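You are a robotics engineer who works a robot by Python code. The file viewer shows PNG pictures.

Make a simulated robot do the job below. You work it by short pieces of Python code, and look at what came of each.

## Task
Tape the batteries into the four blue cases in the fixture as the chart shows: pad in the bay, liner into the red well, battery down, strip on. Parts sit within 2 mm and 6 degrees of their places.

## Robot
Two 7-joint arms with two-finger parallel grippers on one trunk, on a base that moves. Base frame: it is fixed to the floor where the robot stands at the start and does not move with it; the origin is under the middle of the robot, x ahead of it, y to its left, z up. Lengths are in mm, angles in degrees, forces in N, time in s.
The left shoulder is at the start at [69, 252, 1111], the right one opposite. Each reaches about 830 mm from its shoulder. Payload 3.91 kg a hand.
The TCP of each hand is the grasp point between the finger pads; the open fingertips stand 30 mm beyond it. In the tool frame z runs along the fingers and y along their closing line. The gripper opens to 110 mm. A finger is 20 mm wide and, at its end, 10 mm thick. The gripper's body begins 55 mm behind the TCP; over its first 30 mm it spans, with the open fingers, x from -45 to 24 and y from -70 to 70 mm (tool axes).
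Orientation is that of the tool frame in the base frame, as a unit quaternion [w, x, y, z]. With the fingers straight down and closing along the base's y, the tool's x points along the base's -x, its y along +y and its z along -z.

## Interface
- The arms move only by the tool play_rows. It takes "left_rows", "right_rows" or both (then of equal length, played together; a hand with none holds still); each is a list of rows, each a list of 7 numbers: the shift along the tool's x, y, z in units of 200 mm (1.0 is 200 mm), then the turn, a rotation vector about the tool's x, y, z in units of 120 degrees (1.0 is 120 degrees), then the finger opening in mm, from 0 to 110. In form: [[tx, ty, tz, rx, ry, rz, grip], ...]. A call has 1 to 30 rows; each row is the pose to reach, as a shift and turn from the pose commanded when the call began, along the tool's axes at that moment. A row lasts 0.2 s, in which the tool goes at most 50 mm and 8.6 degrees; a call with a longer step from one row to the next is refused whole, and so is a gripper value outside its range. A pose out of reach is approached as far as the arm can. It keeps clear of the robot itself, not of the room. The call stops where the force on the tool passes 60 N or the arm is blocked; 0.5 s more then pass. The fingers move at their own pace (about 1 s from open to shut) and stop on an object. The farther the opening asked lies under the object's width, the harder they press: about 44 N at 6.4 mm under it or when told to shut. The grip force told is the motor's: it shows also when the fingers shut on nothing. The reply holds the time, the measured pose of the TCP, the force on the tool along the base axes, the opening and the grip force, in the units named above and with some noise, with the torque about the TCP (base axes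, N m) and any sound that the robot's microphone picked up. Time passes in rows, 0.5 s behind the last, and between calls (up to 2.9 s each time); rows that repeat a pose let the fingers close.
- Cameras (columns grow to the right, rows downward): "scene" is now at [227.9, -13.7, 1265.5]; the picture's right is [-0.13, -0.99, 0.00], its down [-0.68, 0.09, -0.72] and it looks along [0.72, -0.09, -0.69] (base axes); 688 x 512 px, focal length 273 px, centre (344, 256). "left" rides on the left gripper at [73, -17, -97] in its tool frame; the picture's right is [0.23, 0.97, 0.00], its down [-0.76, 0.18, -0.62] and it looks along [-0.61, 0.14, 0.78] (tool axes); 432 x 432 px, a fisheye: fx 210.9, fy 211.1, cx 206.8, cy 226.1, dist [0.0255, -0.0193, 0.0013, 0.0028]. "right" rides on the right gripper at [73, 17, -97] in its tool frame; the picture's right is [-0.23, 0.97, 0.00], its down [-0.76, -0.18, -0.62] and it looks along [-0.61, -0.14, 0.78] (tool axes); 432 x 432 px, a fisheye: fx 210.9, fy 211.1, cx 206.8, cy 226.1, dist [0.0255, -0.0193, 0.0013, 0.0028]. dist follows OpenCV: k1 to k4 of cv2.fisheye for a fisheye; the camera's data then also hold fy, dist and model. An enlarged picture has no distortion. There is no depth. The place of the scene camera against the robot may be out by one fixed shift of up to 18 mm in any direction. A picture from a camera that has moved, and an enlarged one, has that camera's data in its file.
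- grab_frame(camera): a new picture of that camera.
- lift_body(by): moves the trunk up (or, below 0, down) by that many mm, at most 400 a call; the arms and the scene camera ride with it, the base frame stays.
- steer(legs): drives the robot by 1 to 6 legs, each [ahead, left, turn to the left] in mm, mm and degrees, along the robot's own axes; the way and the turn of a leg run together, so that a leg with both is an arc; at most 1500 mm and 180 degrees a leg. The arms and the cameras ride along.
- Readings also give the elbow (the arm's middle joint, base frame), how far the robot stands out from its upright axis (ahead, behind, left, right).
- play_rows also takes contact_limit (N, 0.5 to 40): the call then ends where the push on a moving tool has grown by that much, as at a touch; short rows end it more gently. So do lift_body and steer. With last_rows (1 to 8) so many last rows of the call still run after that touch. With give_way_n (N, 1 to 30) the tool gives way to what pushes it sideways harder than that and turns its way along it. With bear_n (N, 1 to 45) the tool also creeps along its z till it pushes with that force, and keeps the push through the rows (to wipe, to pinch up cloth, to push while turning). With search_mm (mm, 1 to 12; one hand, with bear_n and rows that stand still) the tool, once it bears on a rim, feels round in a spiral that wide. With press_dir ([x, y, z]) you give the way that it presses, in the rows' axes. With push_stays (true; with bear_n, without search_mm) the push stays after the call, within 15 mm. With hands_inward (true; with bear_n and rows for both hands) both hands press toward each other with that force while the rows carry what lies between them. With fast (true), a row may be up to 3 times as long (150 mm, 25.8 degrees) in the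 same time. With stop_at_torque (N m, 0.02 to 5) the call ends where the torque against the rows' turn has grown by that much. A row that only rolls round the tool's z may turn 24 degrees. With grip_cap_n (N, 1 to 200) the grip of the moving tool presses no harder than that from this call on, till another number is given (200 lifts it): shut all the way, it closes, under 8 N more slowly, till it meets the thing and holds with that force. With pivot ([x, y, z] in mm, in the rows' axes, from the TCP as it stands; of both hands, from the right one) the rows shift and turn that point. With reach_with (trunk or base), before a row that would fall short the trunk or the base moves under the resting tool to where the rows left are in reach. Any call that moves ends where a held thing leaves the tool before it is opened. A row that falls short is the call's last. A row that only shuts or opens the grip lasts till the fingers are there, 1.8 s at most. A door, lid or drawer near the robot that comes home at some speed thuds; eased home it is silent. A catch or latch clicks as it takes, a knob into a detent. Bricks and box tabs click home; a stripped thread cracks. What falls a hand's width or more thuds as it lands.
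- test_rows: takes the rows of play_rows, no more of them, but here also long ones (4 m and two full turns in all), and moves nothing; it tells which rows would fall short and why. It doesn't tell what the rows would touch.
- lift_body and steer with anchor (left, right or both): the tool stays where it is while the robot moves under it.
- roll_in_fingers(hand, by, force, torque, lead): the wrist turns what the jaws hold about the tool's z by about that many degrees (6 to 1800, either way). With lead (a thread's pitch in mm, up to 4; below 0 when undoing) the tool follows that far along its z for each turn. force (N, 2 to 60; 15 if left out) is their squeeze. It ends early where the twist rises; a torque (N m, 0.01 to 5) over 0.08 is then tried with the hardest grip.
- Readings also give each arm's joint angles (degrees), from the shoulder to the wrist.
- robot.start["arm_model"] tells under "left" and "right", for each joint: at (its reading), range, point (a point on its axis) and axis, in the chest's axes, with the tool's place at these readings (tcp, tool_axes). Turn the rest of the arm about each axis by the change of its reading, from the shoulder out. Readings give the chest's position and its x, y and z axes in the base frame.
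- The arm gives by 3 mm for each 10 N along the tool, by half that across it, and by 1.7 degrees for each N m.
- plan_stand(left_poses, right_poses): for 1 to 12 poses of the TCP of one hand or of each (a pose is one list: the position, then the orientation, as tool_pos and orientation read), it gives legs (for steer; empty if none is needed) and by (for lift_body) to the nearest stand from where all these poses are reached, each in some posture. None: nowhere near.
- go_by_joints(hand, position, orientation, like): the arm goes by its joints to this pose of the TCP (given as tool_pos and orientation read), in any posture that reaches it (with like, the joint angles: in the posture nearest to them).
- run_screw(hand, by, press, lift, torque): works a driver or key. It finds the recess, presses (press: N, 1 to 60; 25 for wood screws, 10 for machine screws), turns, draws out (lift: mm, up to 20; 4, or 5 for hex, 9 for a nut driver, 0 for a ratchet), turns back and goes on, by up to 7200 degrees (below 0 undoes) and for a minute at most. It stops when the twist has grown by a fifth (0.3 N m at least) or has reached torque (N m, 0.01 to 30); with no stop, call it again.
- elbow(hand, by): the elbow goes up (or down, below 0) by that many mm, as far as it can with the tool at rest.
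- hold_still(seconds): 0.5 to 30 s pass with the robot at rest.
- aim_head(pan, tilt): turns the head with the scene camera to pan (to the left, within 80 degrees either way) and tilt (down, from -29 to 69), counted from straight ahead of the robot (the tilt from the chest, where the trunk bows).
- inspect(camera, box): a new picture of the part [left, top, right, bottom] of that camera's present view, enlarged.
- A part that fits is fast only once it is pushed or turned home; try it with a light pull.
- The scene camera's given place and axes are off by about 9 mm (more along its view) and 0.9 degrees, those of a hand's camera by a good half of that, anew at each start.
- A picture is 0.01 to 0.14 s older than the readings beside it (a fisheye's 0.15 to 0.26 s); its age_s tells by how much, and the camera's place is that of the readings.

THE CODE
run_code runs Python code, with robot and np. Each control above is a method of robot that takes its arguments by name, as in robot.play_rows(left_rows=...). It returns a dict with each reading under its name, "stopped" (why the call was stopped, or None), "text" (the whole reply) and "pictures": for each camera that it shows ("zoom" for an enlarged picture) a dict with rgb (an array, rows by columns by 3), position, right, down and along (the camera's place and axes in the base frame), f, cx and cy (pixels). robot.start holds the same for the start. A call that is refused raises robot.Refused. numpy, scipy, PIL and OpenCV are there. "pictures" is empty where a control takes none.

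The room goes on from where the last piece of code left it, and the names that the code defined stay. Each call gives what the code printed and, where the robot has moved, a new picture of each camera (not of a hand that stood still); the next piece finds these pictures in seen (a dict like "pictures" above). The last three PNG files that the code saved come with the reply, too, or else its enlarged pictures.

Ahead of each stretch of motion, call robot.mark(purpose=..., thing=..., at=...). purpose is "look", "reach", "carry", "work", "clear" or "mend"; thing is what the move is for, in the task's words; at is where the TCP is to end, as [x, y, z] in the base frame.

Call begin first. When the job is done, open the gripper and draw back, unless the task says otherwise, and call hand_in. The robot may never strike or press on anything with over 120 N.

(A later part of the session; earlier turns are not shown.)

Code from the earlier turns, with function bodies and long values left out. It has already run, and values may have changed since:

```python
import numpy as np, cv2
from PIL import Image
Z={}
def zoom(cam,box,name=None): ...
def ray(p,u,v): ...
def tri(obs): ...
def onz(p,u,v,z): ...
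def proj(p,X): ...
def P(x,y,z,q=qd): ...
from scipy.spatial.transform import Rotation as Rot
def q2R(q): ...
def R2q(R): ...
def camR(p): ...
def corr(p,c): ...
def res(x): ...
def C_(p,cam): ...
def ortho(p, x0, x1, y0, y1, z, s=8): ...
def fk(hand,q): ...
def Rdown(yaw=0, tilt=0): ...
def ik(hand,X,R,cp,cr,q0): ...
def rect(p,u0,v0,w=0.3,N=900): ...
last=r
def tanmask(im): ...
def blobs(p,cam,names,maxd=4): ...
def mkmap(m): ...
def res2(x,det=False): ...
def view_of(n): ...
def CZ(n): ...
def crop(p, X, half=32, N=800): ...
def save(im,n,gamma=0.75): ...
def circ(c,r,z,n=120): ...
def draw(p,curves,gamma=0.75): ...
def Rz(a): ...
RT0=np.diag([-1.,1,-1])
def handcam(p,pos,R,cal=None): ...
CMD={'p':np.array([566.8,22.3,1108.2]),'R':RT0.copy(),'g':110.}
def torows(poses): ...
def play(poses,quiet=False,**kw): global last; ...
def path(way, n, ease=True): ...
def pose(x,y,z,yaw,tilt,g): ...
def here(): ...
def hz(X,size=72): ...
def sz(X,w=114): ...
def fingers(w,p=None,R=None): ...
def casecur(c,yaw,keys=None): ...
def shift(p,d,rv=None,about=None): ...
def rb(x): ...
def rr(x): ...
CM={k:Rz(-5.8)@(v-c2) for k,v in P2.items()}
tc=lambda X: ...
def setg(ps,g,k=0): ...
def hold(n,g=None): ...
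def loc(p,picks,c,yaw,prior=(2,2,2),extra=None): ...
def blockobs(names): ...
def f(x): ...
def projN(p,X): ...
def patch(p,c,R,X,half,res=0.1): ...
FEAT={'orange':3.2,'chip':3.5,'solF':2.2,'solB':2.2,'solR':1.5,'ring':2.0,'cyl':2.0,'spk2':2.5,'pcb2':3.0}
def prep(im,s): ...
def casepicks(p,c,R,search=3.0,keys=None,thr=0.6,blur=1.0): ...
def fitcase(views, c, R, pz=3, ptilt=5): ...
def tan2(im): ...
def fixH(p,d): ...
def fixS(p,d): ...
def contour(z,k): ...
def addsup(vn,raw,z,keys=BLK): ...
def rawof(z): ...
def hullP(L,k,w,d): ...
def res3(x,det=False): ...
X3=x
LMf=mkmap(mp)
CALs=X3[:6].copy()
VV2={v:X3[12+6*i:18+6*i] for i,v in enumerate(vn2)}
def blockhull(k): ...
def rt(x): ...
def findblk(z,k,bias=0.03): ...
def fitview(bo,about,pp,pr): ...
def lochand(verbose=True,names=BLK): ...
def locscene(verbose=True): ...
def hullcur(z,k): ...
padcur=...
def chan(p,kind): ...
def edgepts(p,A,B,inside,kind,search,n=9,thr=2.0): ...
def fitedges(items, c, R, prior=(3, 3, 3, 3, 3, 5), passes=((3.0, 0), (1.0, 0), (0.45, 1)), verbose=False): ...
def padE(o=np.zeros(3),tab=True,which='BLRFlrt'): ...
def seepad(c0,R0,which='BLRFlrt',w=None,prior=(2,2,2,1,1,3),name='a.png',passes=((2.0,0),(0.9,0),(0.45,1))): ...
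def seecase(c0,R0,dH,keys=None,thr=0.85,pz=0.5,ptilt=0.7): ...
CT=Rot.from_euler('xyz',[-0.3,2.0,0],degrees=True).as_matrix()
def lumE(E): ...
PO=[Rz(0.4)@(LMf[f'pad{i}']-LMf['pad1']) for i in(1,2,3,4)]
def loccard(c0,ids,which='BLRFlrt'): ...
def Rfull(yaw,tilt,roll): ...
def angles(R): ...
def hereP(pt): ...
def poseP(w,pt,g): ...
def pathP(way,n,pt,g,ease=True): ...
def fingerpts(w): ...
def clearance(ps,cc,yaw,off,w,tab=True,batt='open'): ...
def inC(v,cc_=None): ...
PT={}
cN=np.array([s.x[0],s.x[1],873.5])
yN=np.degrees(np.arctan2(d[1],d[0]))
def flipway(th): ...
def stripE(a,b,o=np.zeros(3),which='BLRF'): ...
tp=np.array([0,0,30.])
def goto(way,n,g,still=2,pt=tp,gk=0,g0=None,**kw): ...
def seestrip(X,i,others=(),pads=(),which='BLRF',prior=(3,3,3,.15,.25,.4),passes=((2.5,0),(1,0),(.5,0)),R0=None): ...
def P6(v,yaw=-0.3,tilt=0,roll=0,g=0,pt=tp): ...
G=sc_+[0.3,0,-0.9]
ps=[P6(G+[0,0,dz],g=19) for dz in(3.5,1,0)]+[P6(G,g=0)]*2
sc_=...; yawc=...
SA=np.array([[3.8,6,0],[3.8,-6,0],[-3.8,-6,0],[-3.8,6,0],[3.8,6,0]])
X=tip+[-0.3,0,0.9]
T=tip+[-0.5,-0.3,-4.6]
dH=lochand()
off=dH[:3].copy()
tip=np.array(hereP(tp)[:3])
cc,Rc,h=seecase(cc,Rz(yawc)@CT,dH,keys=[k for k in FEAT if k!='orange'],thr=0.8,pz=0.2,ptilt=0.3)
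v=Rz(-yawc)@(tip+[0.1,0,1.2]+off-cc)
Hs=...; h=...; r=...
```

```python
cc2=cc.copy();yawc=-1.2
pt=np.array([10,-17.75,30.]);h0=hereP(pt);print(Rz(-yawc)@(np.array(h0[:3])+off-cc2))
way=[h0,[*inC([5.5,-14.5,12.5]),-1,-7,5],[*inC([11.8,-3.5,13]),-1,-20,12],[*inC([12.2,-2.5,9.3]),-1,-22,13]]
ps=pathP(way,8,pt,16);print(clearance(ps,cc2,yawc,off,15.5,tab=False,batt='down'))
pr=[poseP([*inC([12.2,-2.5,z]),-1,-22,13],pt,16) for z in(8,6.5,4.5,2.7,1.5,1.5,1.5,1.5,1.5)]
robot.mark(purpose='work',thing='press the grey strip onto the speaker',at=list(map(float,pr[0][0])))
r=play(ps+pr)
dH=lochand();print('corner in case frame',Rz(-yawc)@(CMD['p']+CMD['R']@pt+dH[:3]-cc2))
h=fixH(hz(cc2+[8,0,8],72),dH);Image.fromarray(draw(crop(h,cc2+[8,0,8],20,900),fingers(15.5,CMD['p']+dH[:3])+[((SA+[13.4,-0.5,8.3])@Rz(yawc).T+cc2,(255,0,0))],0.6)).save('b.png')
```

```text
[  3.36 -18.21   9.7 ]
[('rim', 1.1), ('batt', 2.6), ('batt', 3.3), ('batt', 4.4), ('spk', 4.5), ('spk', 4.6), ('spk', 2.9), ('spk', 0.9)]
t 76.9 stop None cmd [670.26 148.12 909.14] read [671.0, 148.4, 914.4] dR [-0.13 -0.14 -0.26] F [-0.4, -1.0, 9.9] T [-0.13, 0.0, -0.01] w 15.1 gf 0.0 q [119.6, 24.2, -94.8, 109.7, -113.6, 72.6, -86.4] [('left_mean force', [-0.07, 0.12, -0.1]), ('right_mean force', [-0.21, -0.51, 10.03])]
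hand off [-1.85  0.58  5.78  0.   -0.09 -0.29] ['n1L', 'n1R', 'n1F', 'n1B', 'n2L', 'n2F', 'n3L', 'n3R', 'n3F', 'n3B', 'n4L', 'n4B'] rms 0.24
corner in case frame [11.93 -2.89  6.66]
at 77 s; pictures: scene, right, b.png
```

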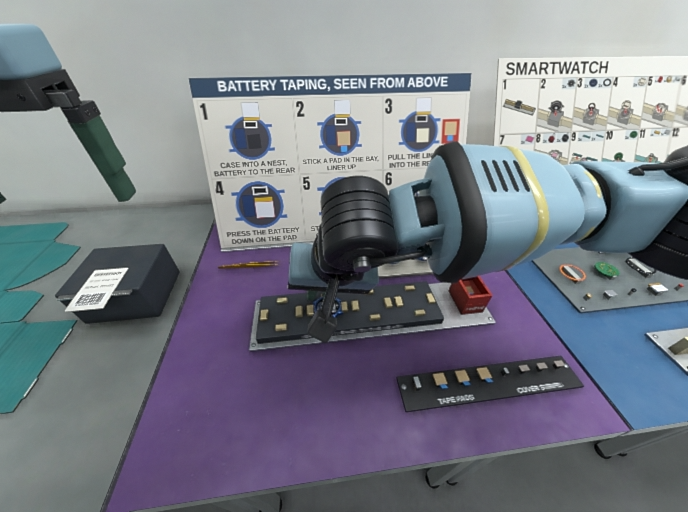

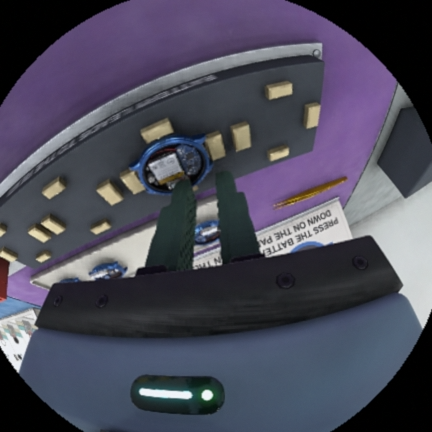

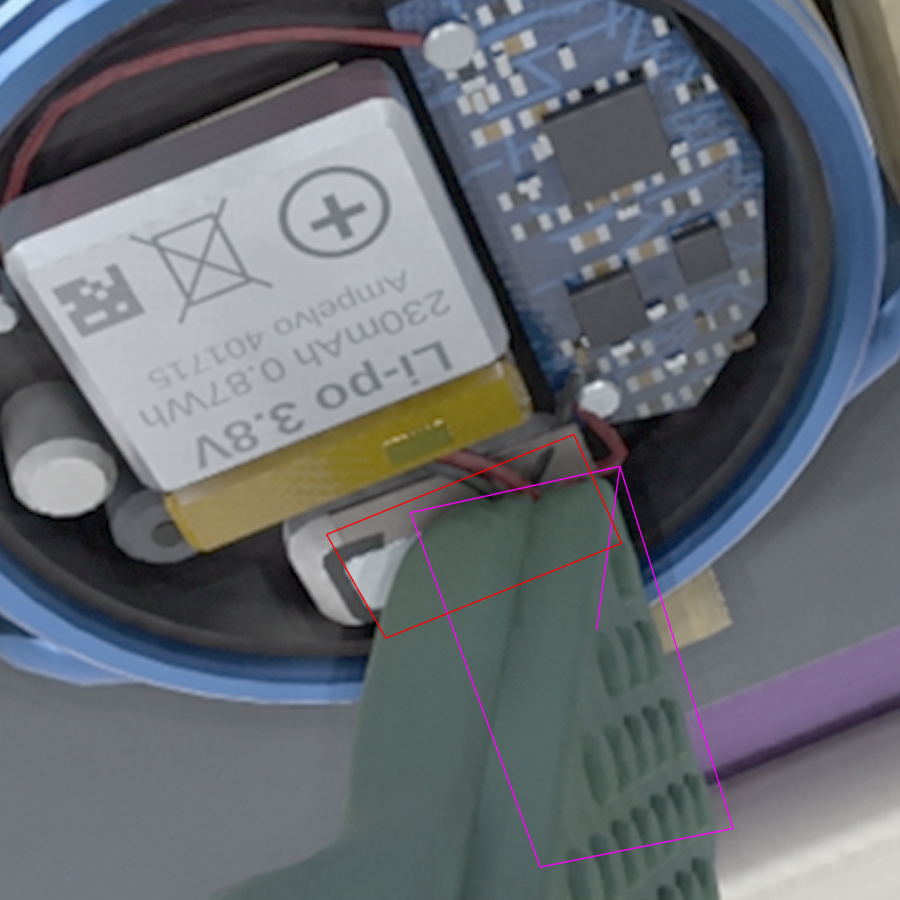

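```python
def CZ2(n):
    vn=view_of(n);return corr(Z[n],(CALs if vn[1]=='s' else X3[6:12])+VV2[vn])
TC={}
for nm,c_,vs in(('1',[784,138.5,854],['B_c12','B_r_c12']),('3',[783,-1,854],['A_c34','B_r_c34']),('4',[783,-69,854],['B_c34','B_r_c34'])):
    best=None;c_=np.array(c_,float)
    for y0 in(168,174,180,186,192):
        V=[(CZ2(n),casepicks(CZ2(n),c_,Rz(y0),4,blur=2,thr=.7),0.2) for n in vs];sc=sum(v[1] for _,pk,_ in V for v in pk.values())
        if best is None or sc>best[0]: best=(sc,y0,V)
    cc_,Rc_,e,sd=fitcase(best[2],c_,Rz(best[1]),pz=1,ptilt=1)
    V=[(CZ2(n),casepicks(CZ2(n),cc_,Rc_,1.5,blur=2,thr=.7),0.2) for n in vs];cc_,Rc_,e,sd=fitcase(V,cc_,Rc_,pz=1,ptilt=1)
    TC[nm]=(cc_,e[2]%360);print(nm,cc_,e,sd,[len(v[1]) for v in V])
V=[(CZ2(n),casepicks(CZ2(n),np.array([779,65.5,854]),Rz(5.8),4,blur=2,thr=.7),0.2) for n in('B_c12','B_r_c12')];print('2 was',fitcase(V,np.array([779,65.5,854]),Rz(5.8),pz=1,ptilt=1)[::2])
```

```text
1 [786.96 138.8  853.99] [ -0.97   0.31 179.71] 1.3730702255363292 [6, 7]
3 [785.98  -0.44 854.3 ] [  -0.5     0.1  -179.96] 1.2312654387052433 [5, 7]
4 [786.25 -70.28 853.33] [ -1.45   2.04 179.94] 1.0405762614846024 [5, 6]
2 was (array([778.65,  65.92, 853.99]), array([-0.62,  0.03,  5.8 ]))
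at 77 s; pictures: none, as the robot has not moved
```

```python
offT=np.array([-3.4,0.85,0.9])
def liftoff(v,zs=(5,9,13)): 
    w=hereP(v);z0=(np.array(w[:3])+off-cc2)[2];return [poseP([w[0],w[1],w[2]+z-z0,*w[3:]],v,CMD['g']) for z in zs]
def chain(first,way,n,g,still=2,pt_=tp,gk=0,**kw):
    # rows 'first', then a smooth path on from their end
    p,R,g0=first[-1];w0=[*(p+R@pt_),*angles(R)]
    if len(way) and abs(way[0][3]-w0[3])>200: w0[3]+=360*np.sign(way[0][3]-w0[3])
    ps=pathP([w0]+[list(w) for w in way],n,pt_,g)
    if gk: ps=setg(ps[:gk],g0)+ps[gk:]
    ps=first+ps+[ps[-1]]*still
    t=robot.test_rows(right_rows=torows(ps))['text']
    if 'every row' not in t: print(t);raise RuntimeError('reach')
    return play(ps,**kw)
ct,yt=TC['1'];X=ct-offT
robot.mark(purpose='reach',thing='first blue case in the tray',at=list(map(float,X+[0,0,37.7])))
r=chain(liftoff(pt,(6,12)),[[700,146,905,-0.8,-14,8],[770,139,893,-0.3,-2,1],[X[0],X[1],X[2]+17,-0.3,0,0]],10,50)
def seetray(X,yaw):
    h=hz(X+[0,0,6],76);pk=casepicks(h,X,Rz(yaw),3.5,blur=1.2,thr=.7)
    c_,R_,e,sd=fitcase([(h,pk,0.1)],X,Rz(yaw),pz=0.7,ptilt=1.5);tip=np.array(hereP(tp)[:3])
    print('case',c_,e,round(sd,2),{k:v[1] for k,v in pk.items()},'case - tips',c_-tip)
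    h2=hz(c_+[0,0,8],110);Image.fromarray(draw(crop(h2,c_+[0,0,8],38,900),casecur(c_,e[2],list(FEAT))+fingers(last['right_gripper_width']))).save('a.png')
    return c_,e[2]
cg,yg=seetray(X,yt)
dS=locscene();save(crop(fixS(sz(cc2),dS),cc2+[0,0,8],28,900),'c.png',0.7)
```

```text
t 79.8 stop None cmd [790.36 137.95 900.09] read [790.4, 138.0, 900.3] dR [ 0.23 -0.23  0.07] F [0.4, 0.0, 0.1] T [-0.03, -0.02, 0.0] w 50.5 gf 0.1 q [118.4, 3.2, -93.1, 51.2, -88.5, 87.0, -131.8] [('left_mean force', [0.52, 0.35, -0.31]), ('right_mean force', [0.13, -0.43, -0.35])]
case [789.82 138.66 853.86] [  0.42   2.26 179.85] 1.44 {'orange': 0.95, 'solF': 0.8, 'solB': 0.77, 'solR': 0.96, 'ring': 0.79, 'cyl': 0.88, 'pcb2': 0.78} case - tips [ -0.53   0.71 -16.24]
scene off [ 0.6   0.2  -2.58 -0.05 -0.    0.02] 15 rms 0.25
at 80 s; pictures: scene, right, a.png, c.png
```

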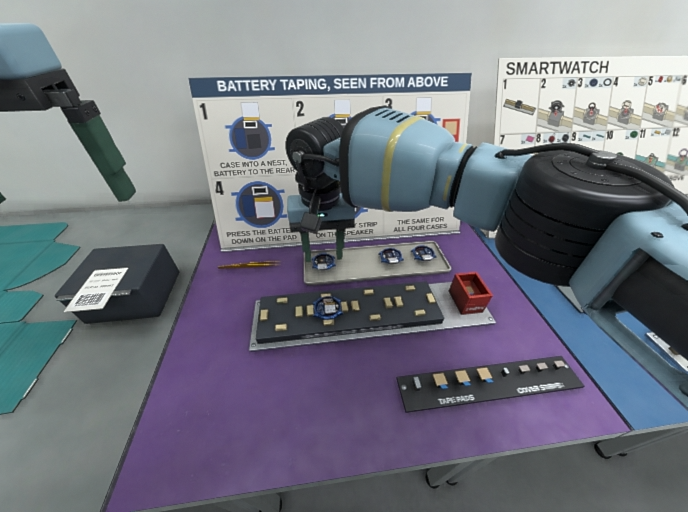

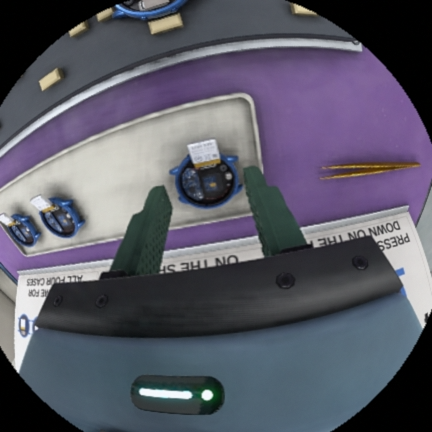

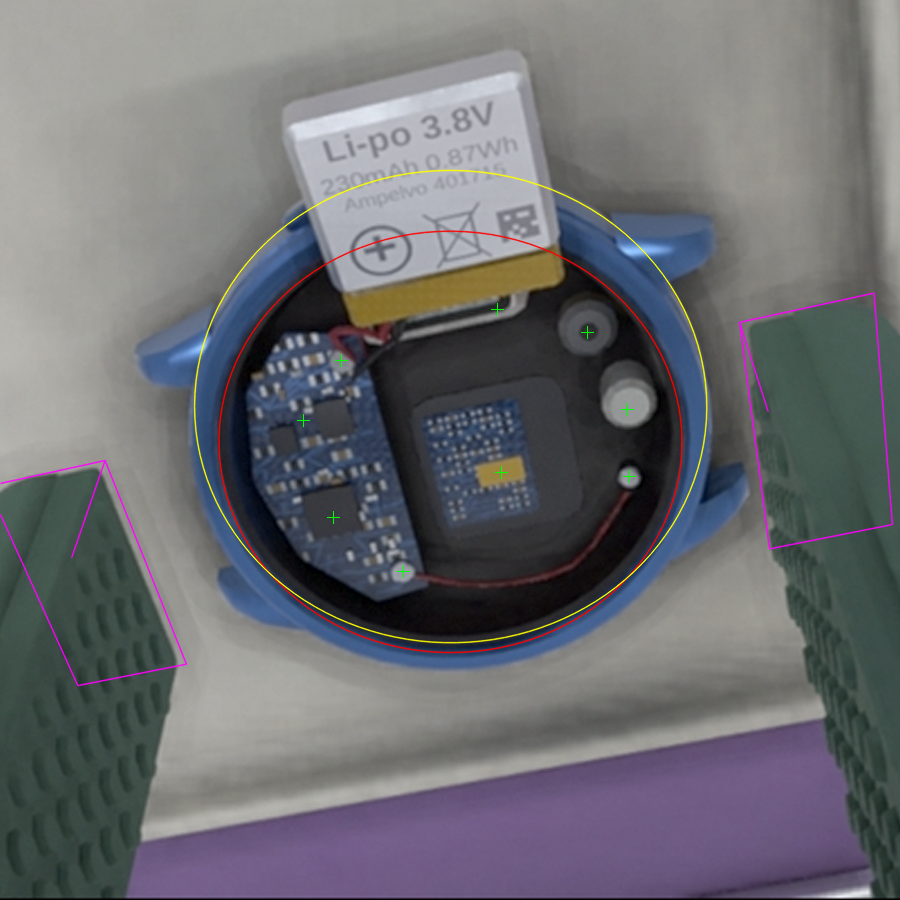

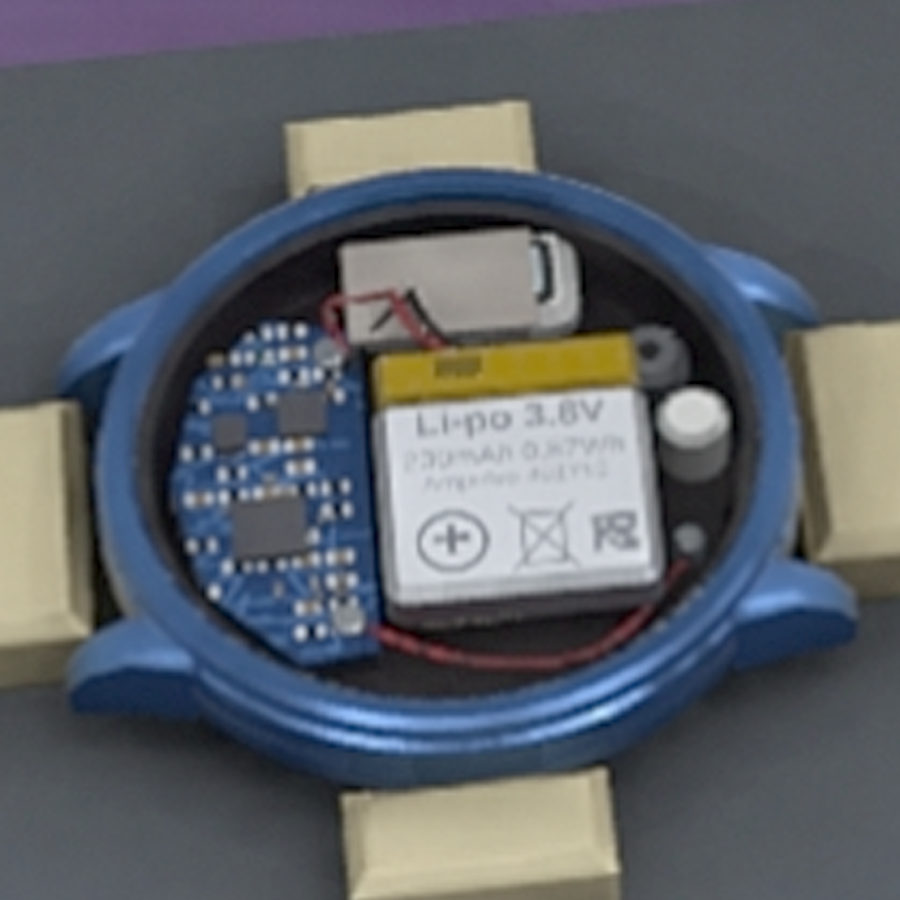

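```python
CMold={k:v.copy() for k,v in CM.items()}
for k in CM: CM[k]=CT@CMold[k]-[0,0,0.2]
for k in('knee','solF','solB','solR','cyl','ring','chip','plus'): CM[k]=Rz(-yN)@(PT[k]-cN)+[0.45,-0.38,0]
CT=np.eye(3)
cg,yg=seetray(cg,yg)
def angles(R):
    e=Rot.from_matrix(R@RT0.T).as_euler('ZXY',degrees=True);y=e[0]
    if y>90: y-=360
    return y,e[2],e[1]
def pickcase(cg,yg,nest,offN):
    G=cg+[0,0,7.7];yw=yg-180
    r=play([P6(G+[0,0,dz],yw,g=50) for dz in(5,1.5,0)]+[P6(G,yw,g=0)]*2,grip_cap_n=12)
    if not 42<r['right_gripper_width']<45: raise RuntimeError('width')
    n=LMf[nest+'C'];T=np.array([n[0],n[1],873.5+7.7+9])-offN
    robot.mark(purpose='carry',thing='blue case into its nest, battery to the rear',at=list(map(float,T+[0,0,21])))
    mid=(G+T)/2
    way=[[*(G+[0,0,12]),yw,0,0],[G[0]-14,G[1]+(T[1]-G[1])*.1,903,yw-22,0,0],[mid[0],mid[1],912,-92,0,0],[T[0]+6,T[1]-(T[1]-G[1])*.05,903,-168,0,0],[*T,-180.4,0,0]]
    ps=pathP([hereP(tp)]+way,28,tp,0,ease=False)
    st=[np.degrees(Rot.from_matrix(a[1].T@b[1]).magnitude()) for a,b in zip(ps,ps[1:])];print('max turn a row',max(st))
    return ps
ps=pickcase(cg,yg,'n1',np.array([-2.2,0.5,0.8]))
print(robot.test_rows(right_rows=torows(ps+[ps[-1]]*2))['text'])
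print(np.array([[*(p+R@tp),angles(R)[0]] for p,R,g in ps]).round(0))
```

```text
case [789.77 138.72 854.2 ] [  0.09   0.33 179.88] 1.19 {'orange': 0.95, 'solF': 0.8, 'solB': 0.77, 'solR': 0.96, 'ring': 0.79, 'cyl': 0.88, 'pcb2': 0.78} case - tips [ -0.59   0.77 -15.89]
t 81.5 stop None cmd [789.77 138.72 891.9 ] read [791.7, 138.6, 893.6] dR [ 0.23 -0.23 -0.22] F [-0.1, 0.4, -0.9] T [-0.02, 0.01, -0.01] w 43.3 gf 7.7 q [117.7, 2.9, -93.3, 51.0, -88.8, 86.3, -131.7] [('left_mean force', [-0.14, -0.01, -0.21]), ('right_mean force', [0.09, -0.26, -0.09])]
max turn a row 9.029247702436493
every row is in reach
[[ 790.  139.  868.   -0.]
 [ 790.  139.  875.   -0.]
 [ 789.  139.  882.   -2.]
 [ 786.  141.  889.   -6.]
 [ 783.  143.  895.  -11.]
 [ 779.  145.  900.  -17.]
 [ 775.  147.  903.  -23.]
 [ 771.  149.  905.  -29.]
 [ 766.  152.  907.  -36.]
 [ 760.  156.  908.  -44.]
 [ 754.  159.  909.  -53.]
 [ 748.  163.  910.  -61.]
 [ 742.  167.  911.  -70.]
 [ 735.  171.  912.  -79.]
 [ 729.  175.  912.  -88.]
 [ 723.  179.  912.  -96.]
 [ 716.  183.  912. -104.]
 [ 709.  187.  911. -113.]
 [ 702.  191.  911. -122.]
 [ 695.  195.  910. -131.]
 [ 688.  199.  909. -140.]
 [ 682.  203.  908. -148.]
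 [ 676.  207.  906. -156.]
 [ 671.  209.  905. -163.]
 [ 668.  211.  903. -168.]
 [ 665.  213.  900. -173.]
 [ 663.  214.  895. -177.]
 [ 662.  215.  889. -180.]]
at 82 s; pictures: scene, right, a.png
```

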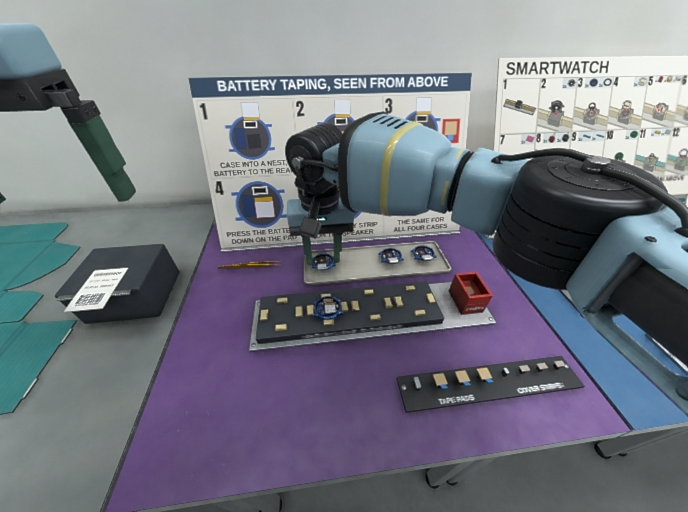

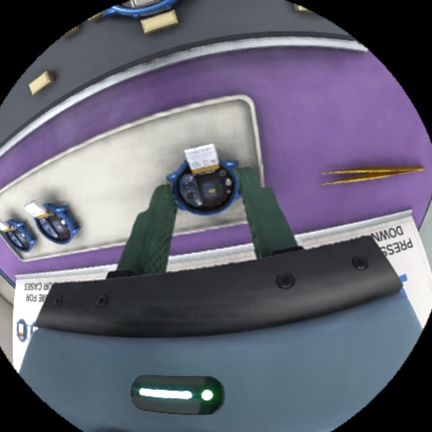

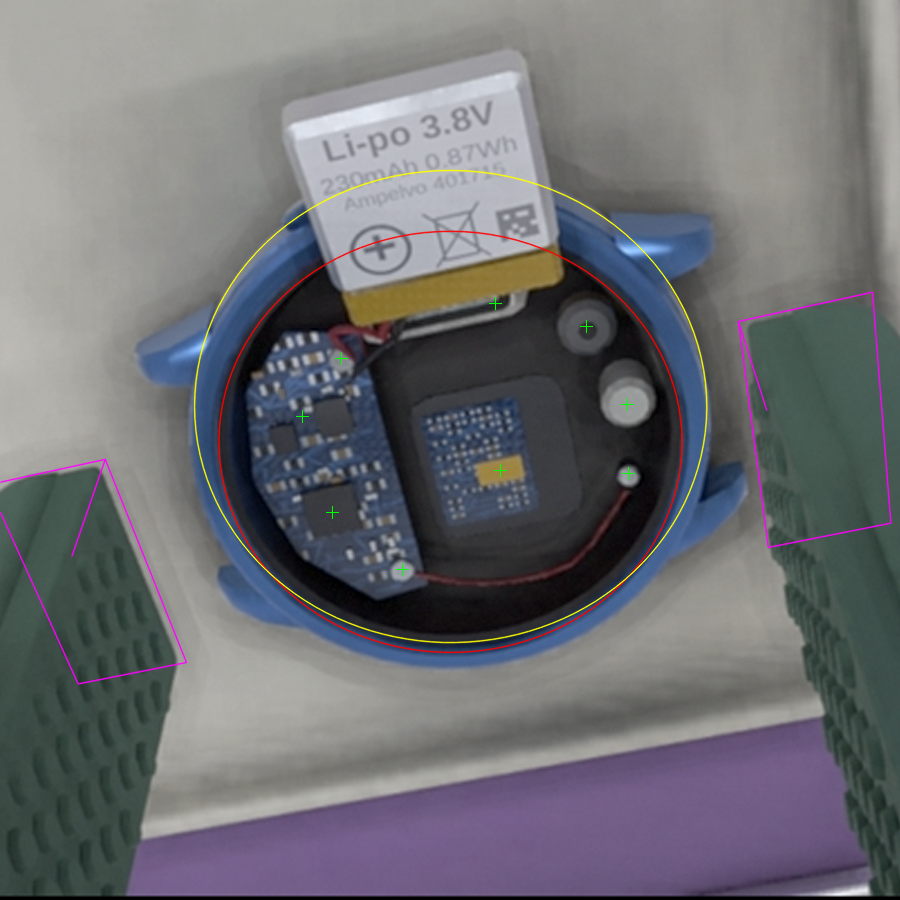

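```python
def retime(dense,n,dmm=9.,ddeg=7.5):
    p0=(CMD['p'],CMD['R'],0);seq=[p0]+dense
    c=[np.hypot(np.linalg.norm(a[0]-b[0])/dmm,np.degrees(Rot.from_matrix(a[1].T@b[1]).magnitude())/ddeg) for a,b in zip(seq,seq[1:])]
    s=np.cumsum(c);s/=s[-1];w=np.ones(n);w[0]=w[-1]=.45;w[1]=w[-2]=.8;t=np.cumsum(w)/w.sum()
    return [dense[min(np.searchsorted(s,x-1e-9),len(dense)-1)] for x in t]
def turnpath(T,y1,g,n=28,zmid=912,first=12):
    w0=hereP(tp);G=np.array(w0[:3]);y0=w0[3];mid=(G+T)/2;f=lambda a:y0+(y1-y0)*a;L=lambda a:G+(T-G)*a
    way=[w0,[*(G+[0,0,first]),y0,0,0],[*L(.11)[:2],max(903,G[2]+first+4),f(.12),0,0],[mid[0],mid[1],zmid,f(.51),0,0],[*L(.95)[:2],max(903,T[2]+8),f(.93),0,0],[*T,y1,0,0]]
    ps=retime(pathP(way,600,tp,g,ease=False),n)
    st=[np.degrees(Rot.from_matrix(a[1].T@b[1]).magnitude()) for a,b in zip(ps,ps[1:])];print('max turn a row',round(max(st),2));assert max(st)<8.55
    return ps
cg2,_=seetray(cg,yg);tip=np.array(hereP(tp)[:3]);CIH=cg2-tip
if CIH[2]>-8.6:
    n=LMf['n1C'];T=np.array([n[0],n[1],873.5+7.7+9])-np.array([-2.2,0.5,0.8])
    ps=turnpath(T,-180.4,0)
    r=play(ps+[ps[-1]]*2)
```

```text
case [789.31 138.65 854.2 ] [   0.19    0.37 -179.44] 1.21 {'orange': 0.95, 'solF': 0.78, 'solB': 0.77, 'solR': 0.96, 'ring': 0.76, 'cyl': 0.86, 'pcb2': 0.79} case - tips [-0.46 -0.08 -7.7 ]
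max turn a row 7.92
t 87.6 stop None cmd [661.9  215.21 919.4 ] read [663.3, 215.8, 918.1] dR [-0.23 -0.11  0.06] F [-0.5, -0.1, 0.3] T [-0.01, 0.02, -0.04] w 43.3 gf 8.0 q [124.6, 3.6, -97.0, 80.8, -83.6, 84.5, 76.9] [('left_mean force', [0.16, -0.02, 0.06]), ('right_mean force', [0.15, -0.09, -0.04])]
at 88 s; pictures: scene, right, a.png
```

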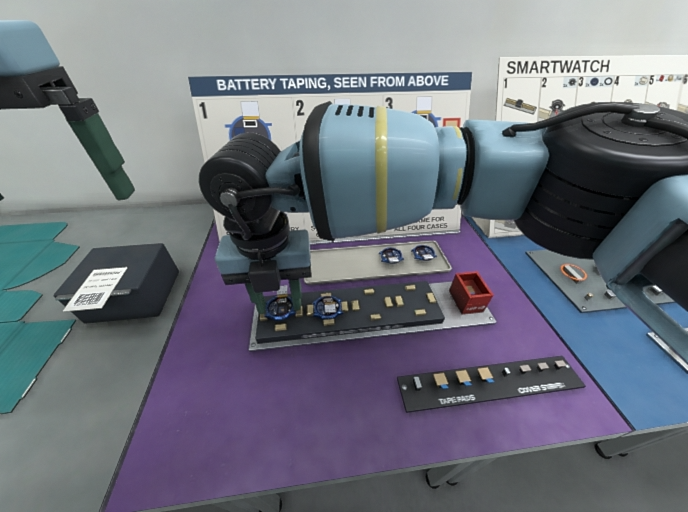

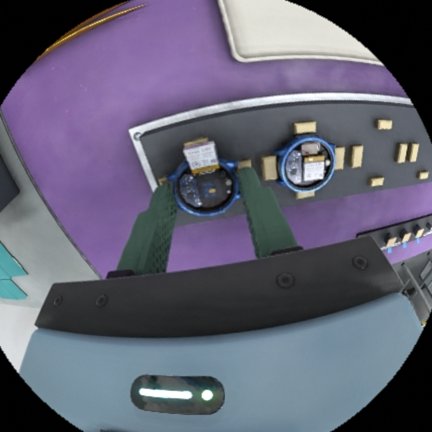

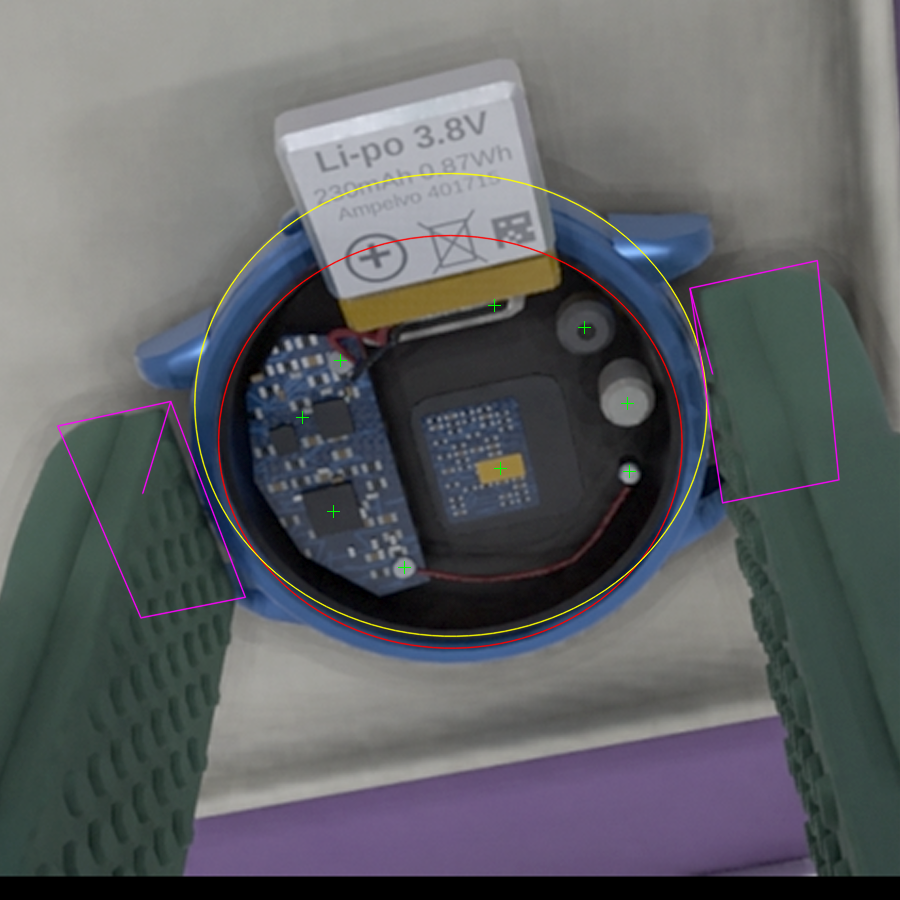

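```python
def seeheld(nest,rel):
    dH=lochand();dS=locscene();tip=np.array(hereP(tp)[:3]);c=tip+dH[:3]+rel
    h=fixH(hz(c+[0,0,6],76),dH);s_=fixS(sz(c),dS)
    ph=casepicks(h,c,Rz(0),2.5,blur=1.2,thr=.7);ps_=casepicks(s_,c,Rz(0),3,blur=2,thr=.7)
    a=fitcase([(h,ph,0.1)],c,Rz(0),pz=0.5,ptilt=1.5);b=fitcase([(h,ph,0.1),(s_,ps_,0.2)],c,Rz(0),pz=2,ptilt=2)
    print('hand only',a[0],a[2],'both',b[0],b[2],round(b[3],2),len(ph),len(ps_),'nest',LMf[nest+'C'],'rel tips',b[0]-tip-dH[:3])
    z=crop(s_,c,42,900);Image.fromarray(draw(z,[([b[1]@CM[k]+b[0]],(0,255,0)) for k in FEAT]+[hullcur(z,nest+k) for k in 'FLR'])).save('b.png')
    return b[0],b[2][2],dH
cH,yH,dH=seeheld('n1',np.array([0.46,0.08,-7.7]))
h=fixH(hz(cc2+[0,0,8],76),dH);save(crop(h,cc2+[0,0,8],28,900),'c.png',0.7)
```

```text
hand off [-2.23  0.75  0.33 -0.27  0.1   0.19] ['n2L', 'n2B', 'n3L', 'n3F'] rms 0.15
scene off [ 1.05  0.18 -4.41 -0.02 -0.03  0.01] 12 rms 0.28
hand only [660.04 215.9  881.93] [-0.39 -0.38  0.52] both [660.68 215.87 882.94] [ 0.38 -1.43  0.18] 1.03 6 9 nest [659.7  215.71 875.88] rel tips [ 1.01 -0.1  -6.79]
at 88 s; pictures: b.png, c.png
```

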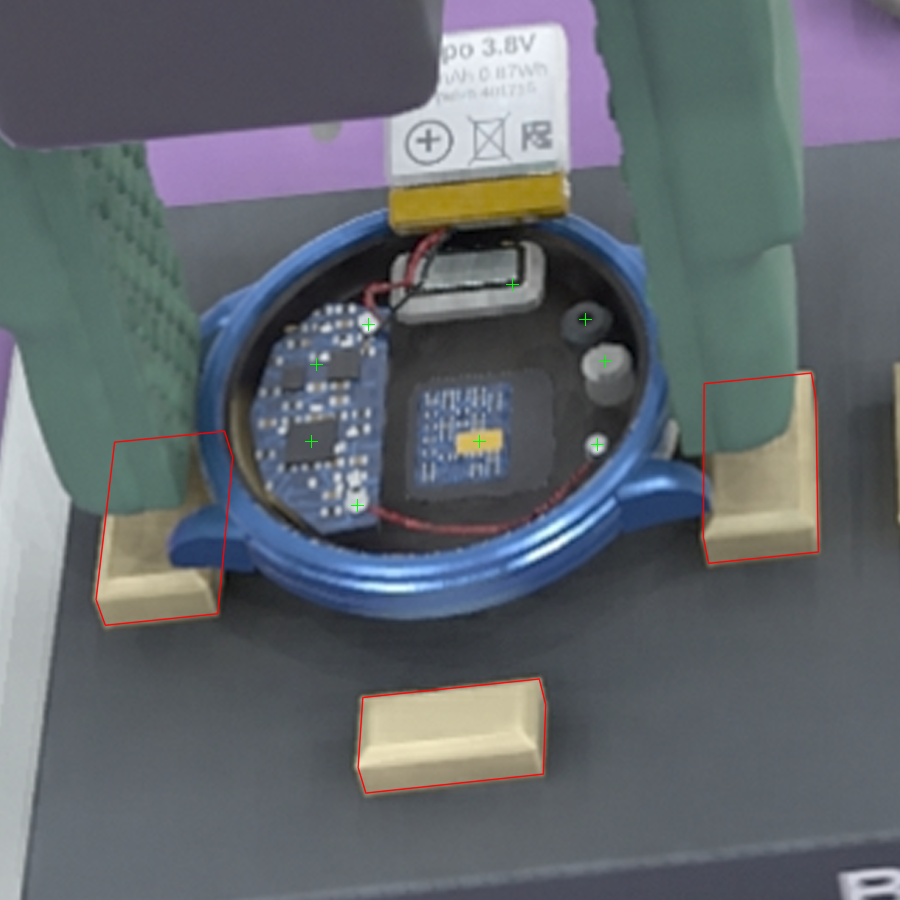

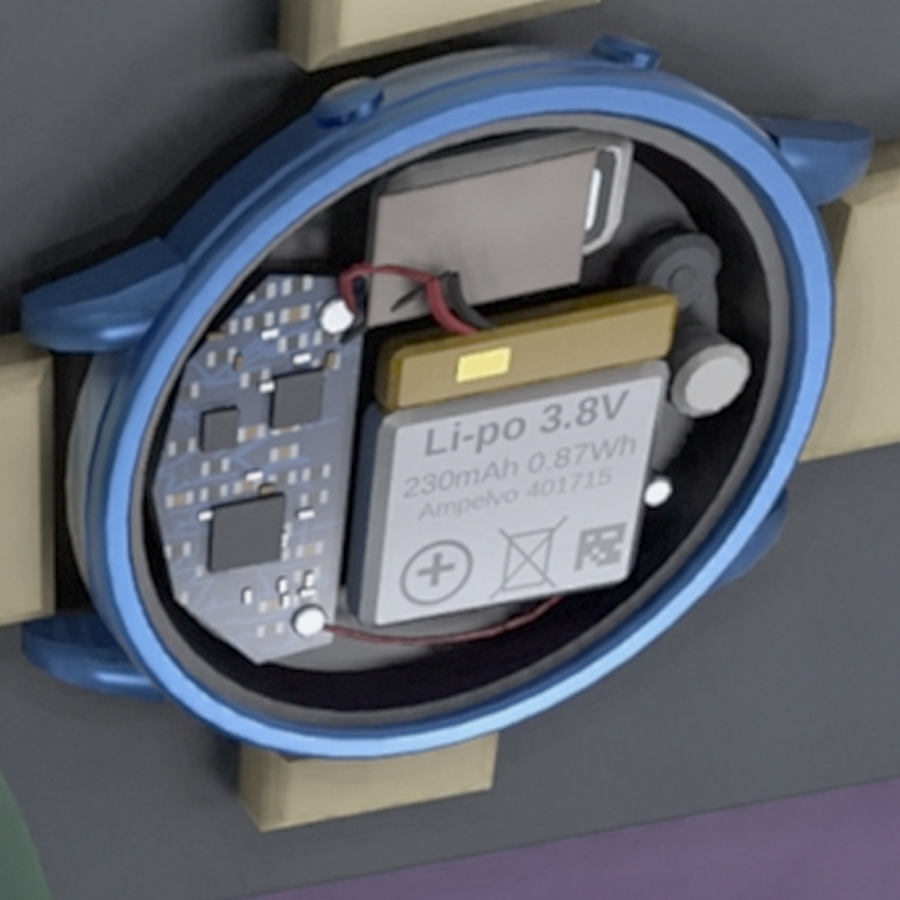

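```python
def seat(nest,cH,yH):
    n=LMf[nest+'C'];w=hereP(tp);t0=np.array(w[:3]);d=np.array([n[0]-0.4-cH[0],n[1]-cH[1],0]);dz=cH[2]-873.5;yw=w[3]+(-0.4-yH)
    ps=[P6(t0+d*min(1,k*2.5)-[0,0,dz*k],yw) for k in(0.2,0.45,0.7,0.9)]+[P6(t0+d-[0,0,dz+e],yw) for e in(0.5,1.5,2.5,2.5,2.5)]
    return play(ps,contact_limit=8)
r=seat('n1',cH,yH)
cH,yH,dH=seeheld('n1',np.array([0.8,0,-7.2]))
```

```text
t 89.6 stop None cmd [660.52 215.06 907.46] read [661.7, 215.7, 909.5] dR [-0.12 -0.11  0.07] F [0.2, -0.2, 5.0] T [-0.03, 0.01, 0.02] w 43.3 gf 7.8 q [123.8, 3.7, -97.6, 81.2, -84.4, 83.7, 77.6] [('left_mean force', [0.06, 0.09, -0.36]), ('right_mean force', [-0.34, 0.24, 4.73])]
hand off [-1.67  0.03  2.87 -0.24  0.05  0.23] ['n2L', 'n2B', 'n3L', 'n3F'] rms 0.18
scene off [ 0.88  0.16 -4.21 -0.03 -0.02  0.01] 12 rms 0.28
hand only [659.35 215.05 872.66] [-0.56 -0.61  0.04] both [659.79 215.1  873.33] [ 0.23 -1.46 -0.24] 1.06 6 9 nest [659.7  215.71 875.88] rel tips [ 0.94  0.01 -7.  ]
at 90 s; pictures: scene, right, b.png
```

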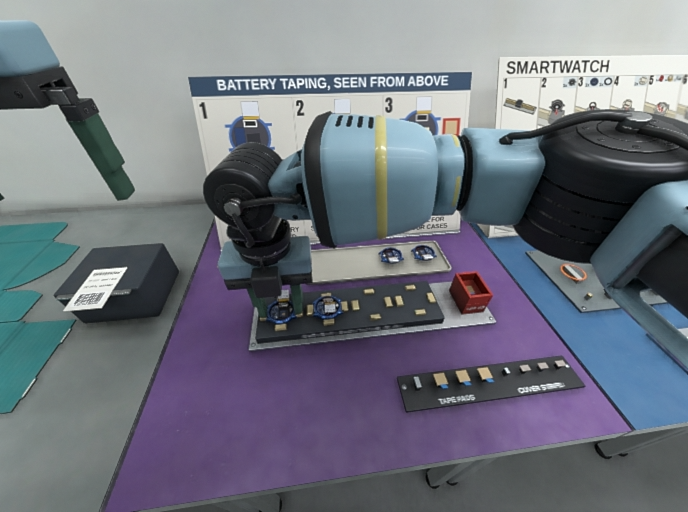

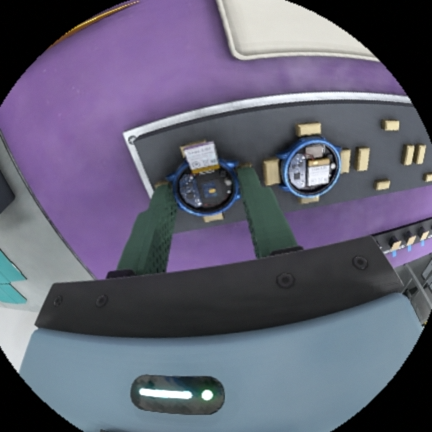

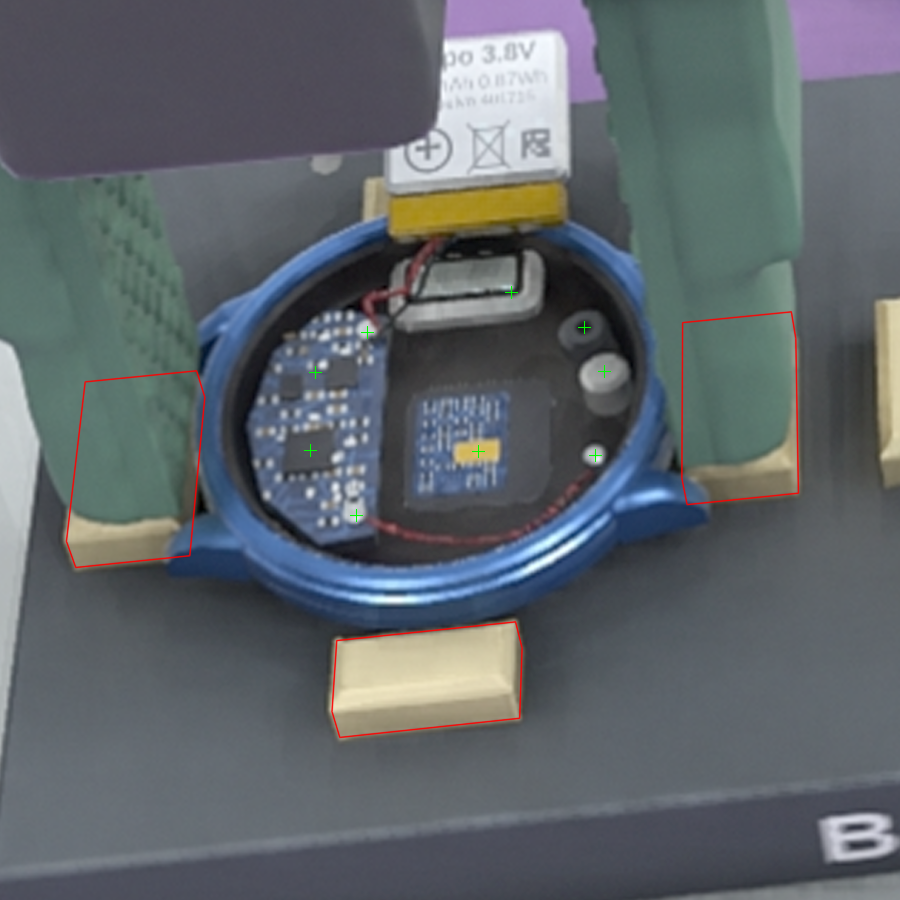

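```python
offC=np.array([-0.9,1.0,1.1])
def release_to_pad(i):
    w=hereP(tp);t0=np.array(w[:3])+[0,0,2.7]
    robot.mark(purpose='clear',thing='blue case',at=list(map(float,t0+[0,0,42])))
    play([P6(t0,w[3],g=0),P6(t0,w[3],g=51)],quiet=True)
    X=LMf[f'pad{i+1}']-offC;T=X+[0.3,0,6]
    robot.mark(purpose='reach',thing='tape pad with its liner, by the side edges',at=list(map(float,X+[0,0,29])))
    ps=turnpath(T,-0.3,21,zmid=908);ps=setg(ps[:7],51)+ps[7:]
    t=robot.test_rows(right_rows=torows(ps))['text']
    if 'every row' not in t: print(t);raise RuntimeError('reach')
    play(ps+[ps[-1]]*2);return X
def seepadcard(X,i):
    R0=Rz(-0.25);h=hz(X+[-4,0,2],72);it=[(h,padE(which='BLRFlrt'))]
    for j in range(i+2,4): it.append((hz(X+R0@(PO[j]-PO[i])+[-4,0,2],72),padE(PO[j]-PO[i])))
    for j in STLEFT:
        o=Rz(0.4)@(LMf[f'st{j+1}']-LMf[f'pad{i+1}'])
        if 45<abs(o[1])<125: it.append((hz(X+R0@o,72),stripE(3.8,6.03,o)))
    c_,R_,e_,info=fitedges(it,X,R0,prior=(3,3,2,.15,.25,.4),passes=((2.5,0),(0.9,0),(0.45,1)))
    tip=np.array(hereP(tp)[:3]);print('pad',c_,e_,info,len(it),'pad - tips',c_-tip,'off',LMf[f'pad{i+1}']-c_)
    Image.fromarray(draw(crop(h,c_+[-4,0,2],20,900),padcur(c_,R_)+fingers(last['right_gripper_width']))).save('a.png')
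    return c_
def scenecase(c0,name='c.png'):
    dS=locscene();s_=fixS(sz(c0),dS);ps_=casepicks(s_,c0,Rz(-0.4),3,blur=2,thr=.75)
    cc,Rc,e,sd=fitcase([(s_,ps_,0.2)],c0,Rz(-0.4),pz=0.1,ptilt=.3);print('case by scene',cc,e,round(sd,2),len(ps_))
    save(crop(s_,c0+[0,0,8],36,900),name,0.7);return cc,e[2]
STLEFT=[1,2,3]
X=release_to_pad(1);pc=seepadcard(X,1)
cc2,yawc=scenecase(np.array([659.5,215.1,873.5]))
```

```text
max turn a row 7.87
t 96.4 stop None cmd [530.14  -0.22 902.83] read [531.0, 0.8, 902.7] dR [0.   0.11 0.07] F [0.4, -0.1, -0.4] T [0.02, 0.01, 0.06] w 21.5 gf 0.0 q [120.3, 46.3, -95.4, 132.4, -92.1, 86.2, -93.8] [('left_mean force', [-0.07, -0.02, 0.16]), ('right_mean force', [0.29, 0.11, 0.13])]
pad [530.25  -0.62 867.07] [ 0.    0.03 -0.14] (162, 0.025) 3 pad - tips [ 0.11 -0.4  -5.77] off [-1.31  1.4   0.87]
scene off [-0.04  0.62 -1.04 -0.05 -0.01 -0.06] 13 rms 0.50
case by scene [659.45 215.04 873.5 ] [ 0.04 -0.1  -0.81] 0.64 8
at 96 s; pictures: scene, right, a.png, c.png
```

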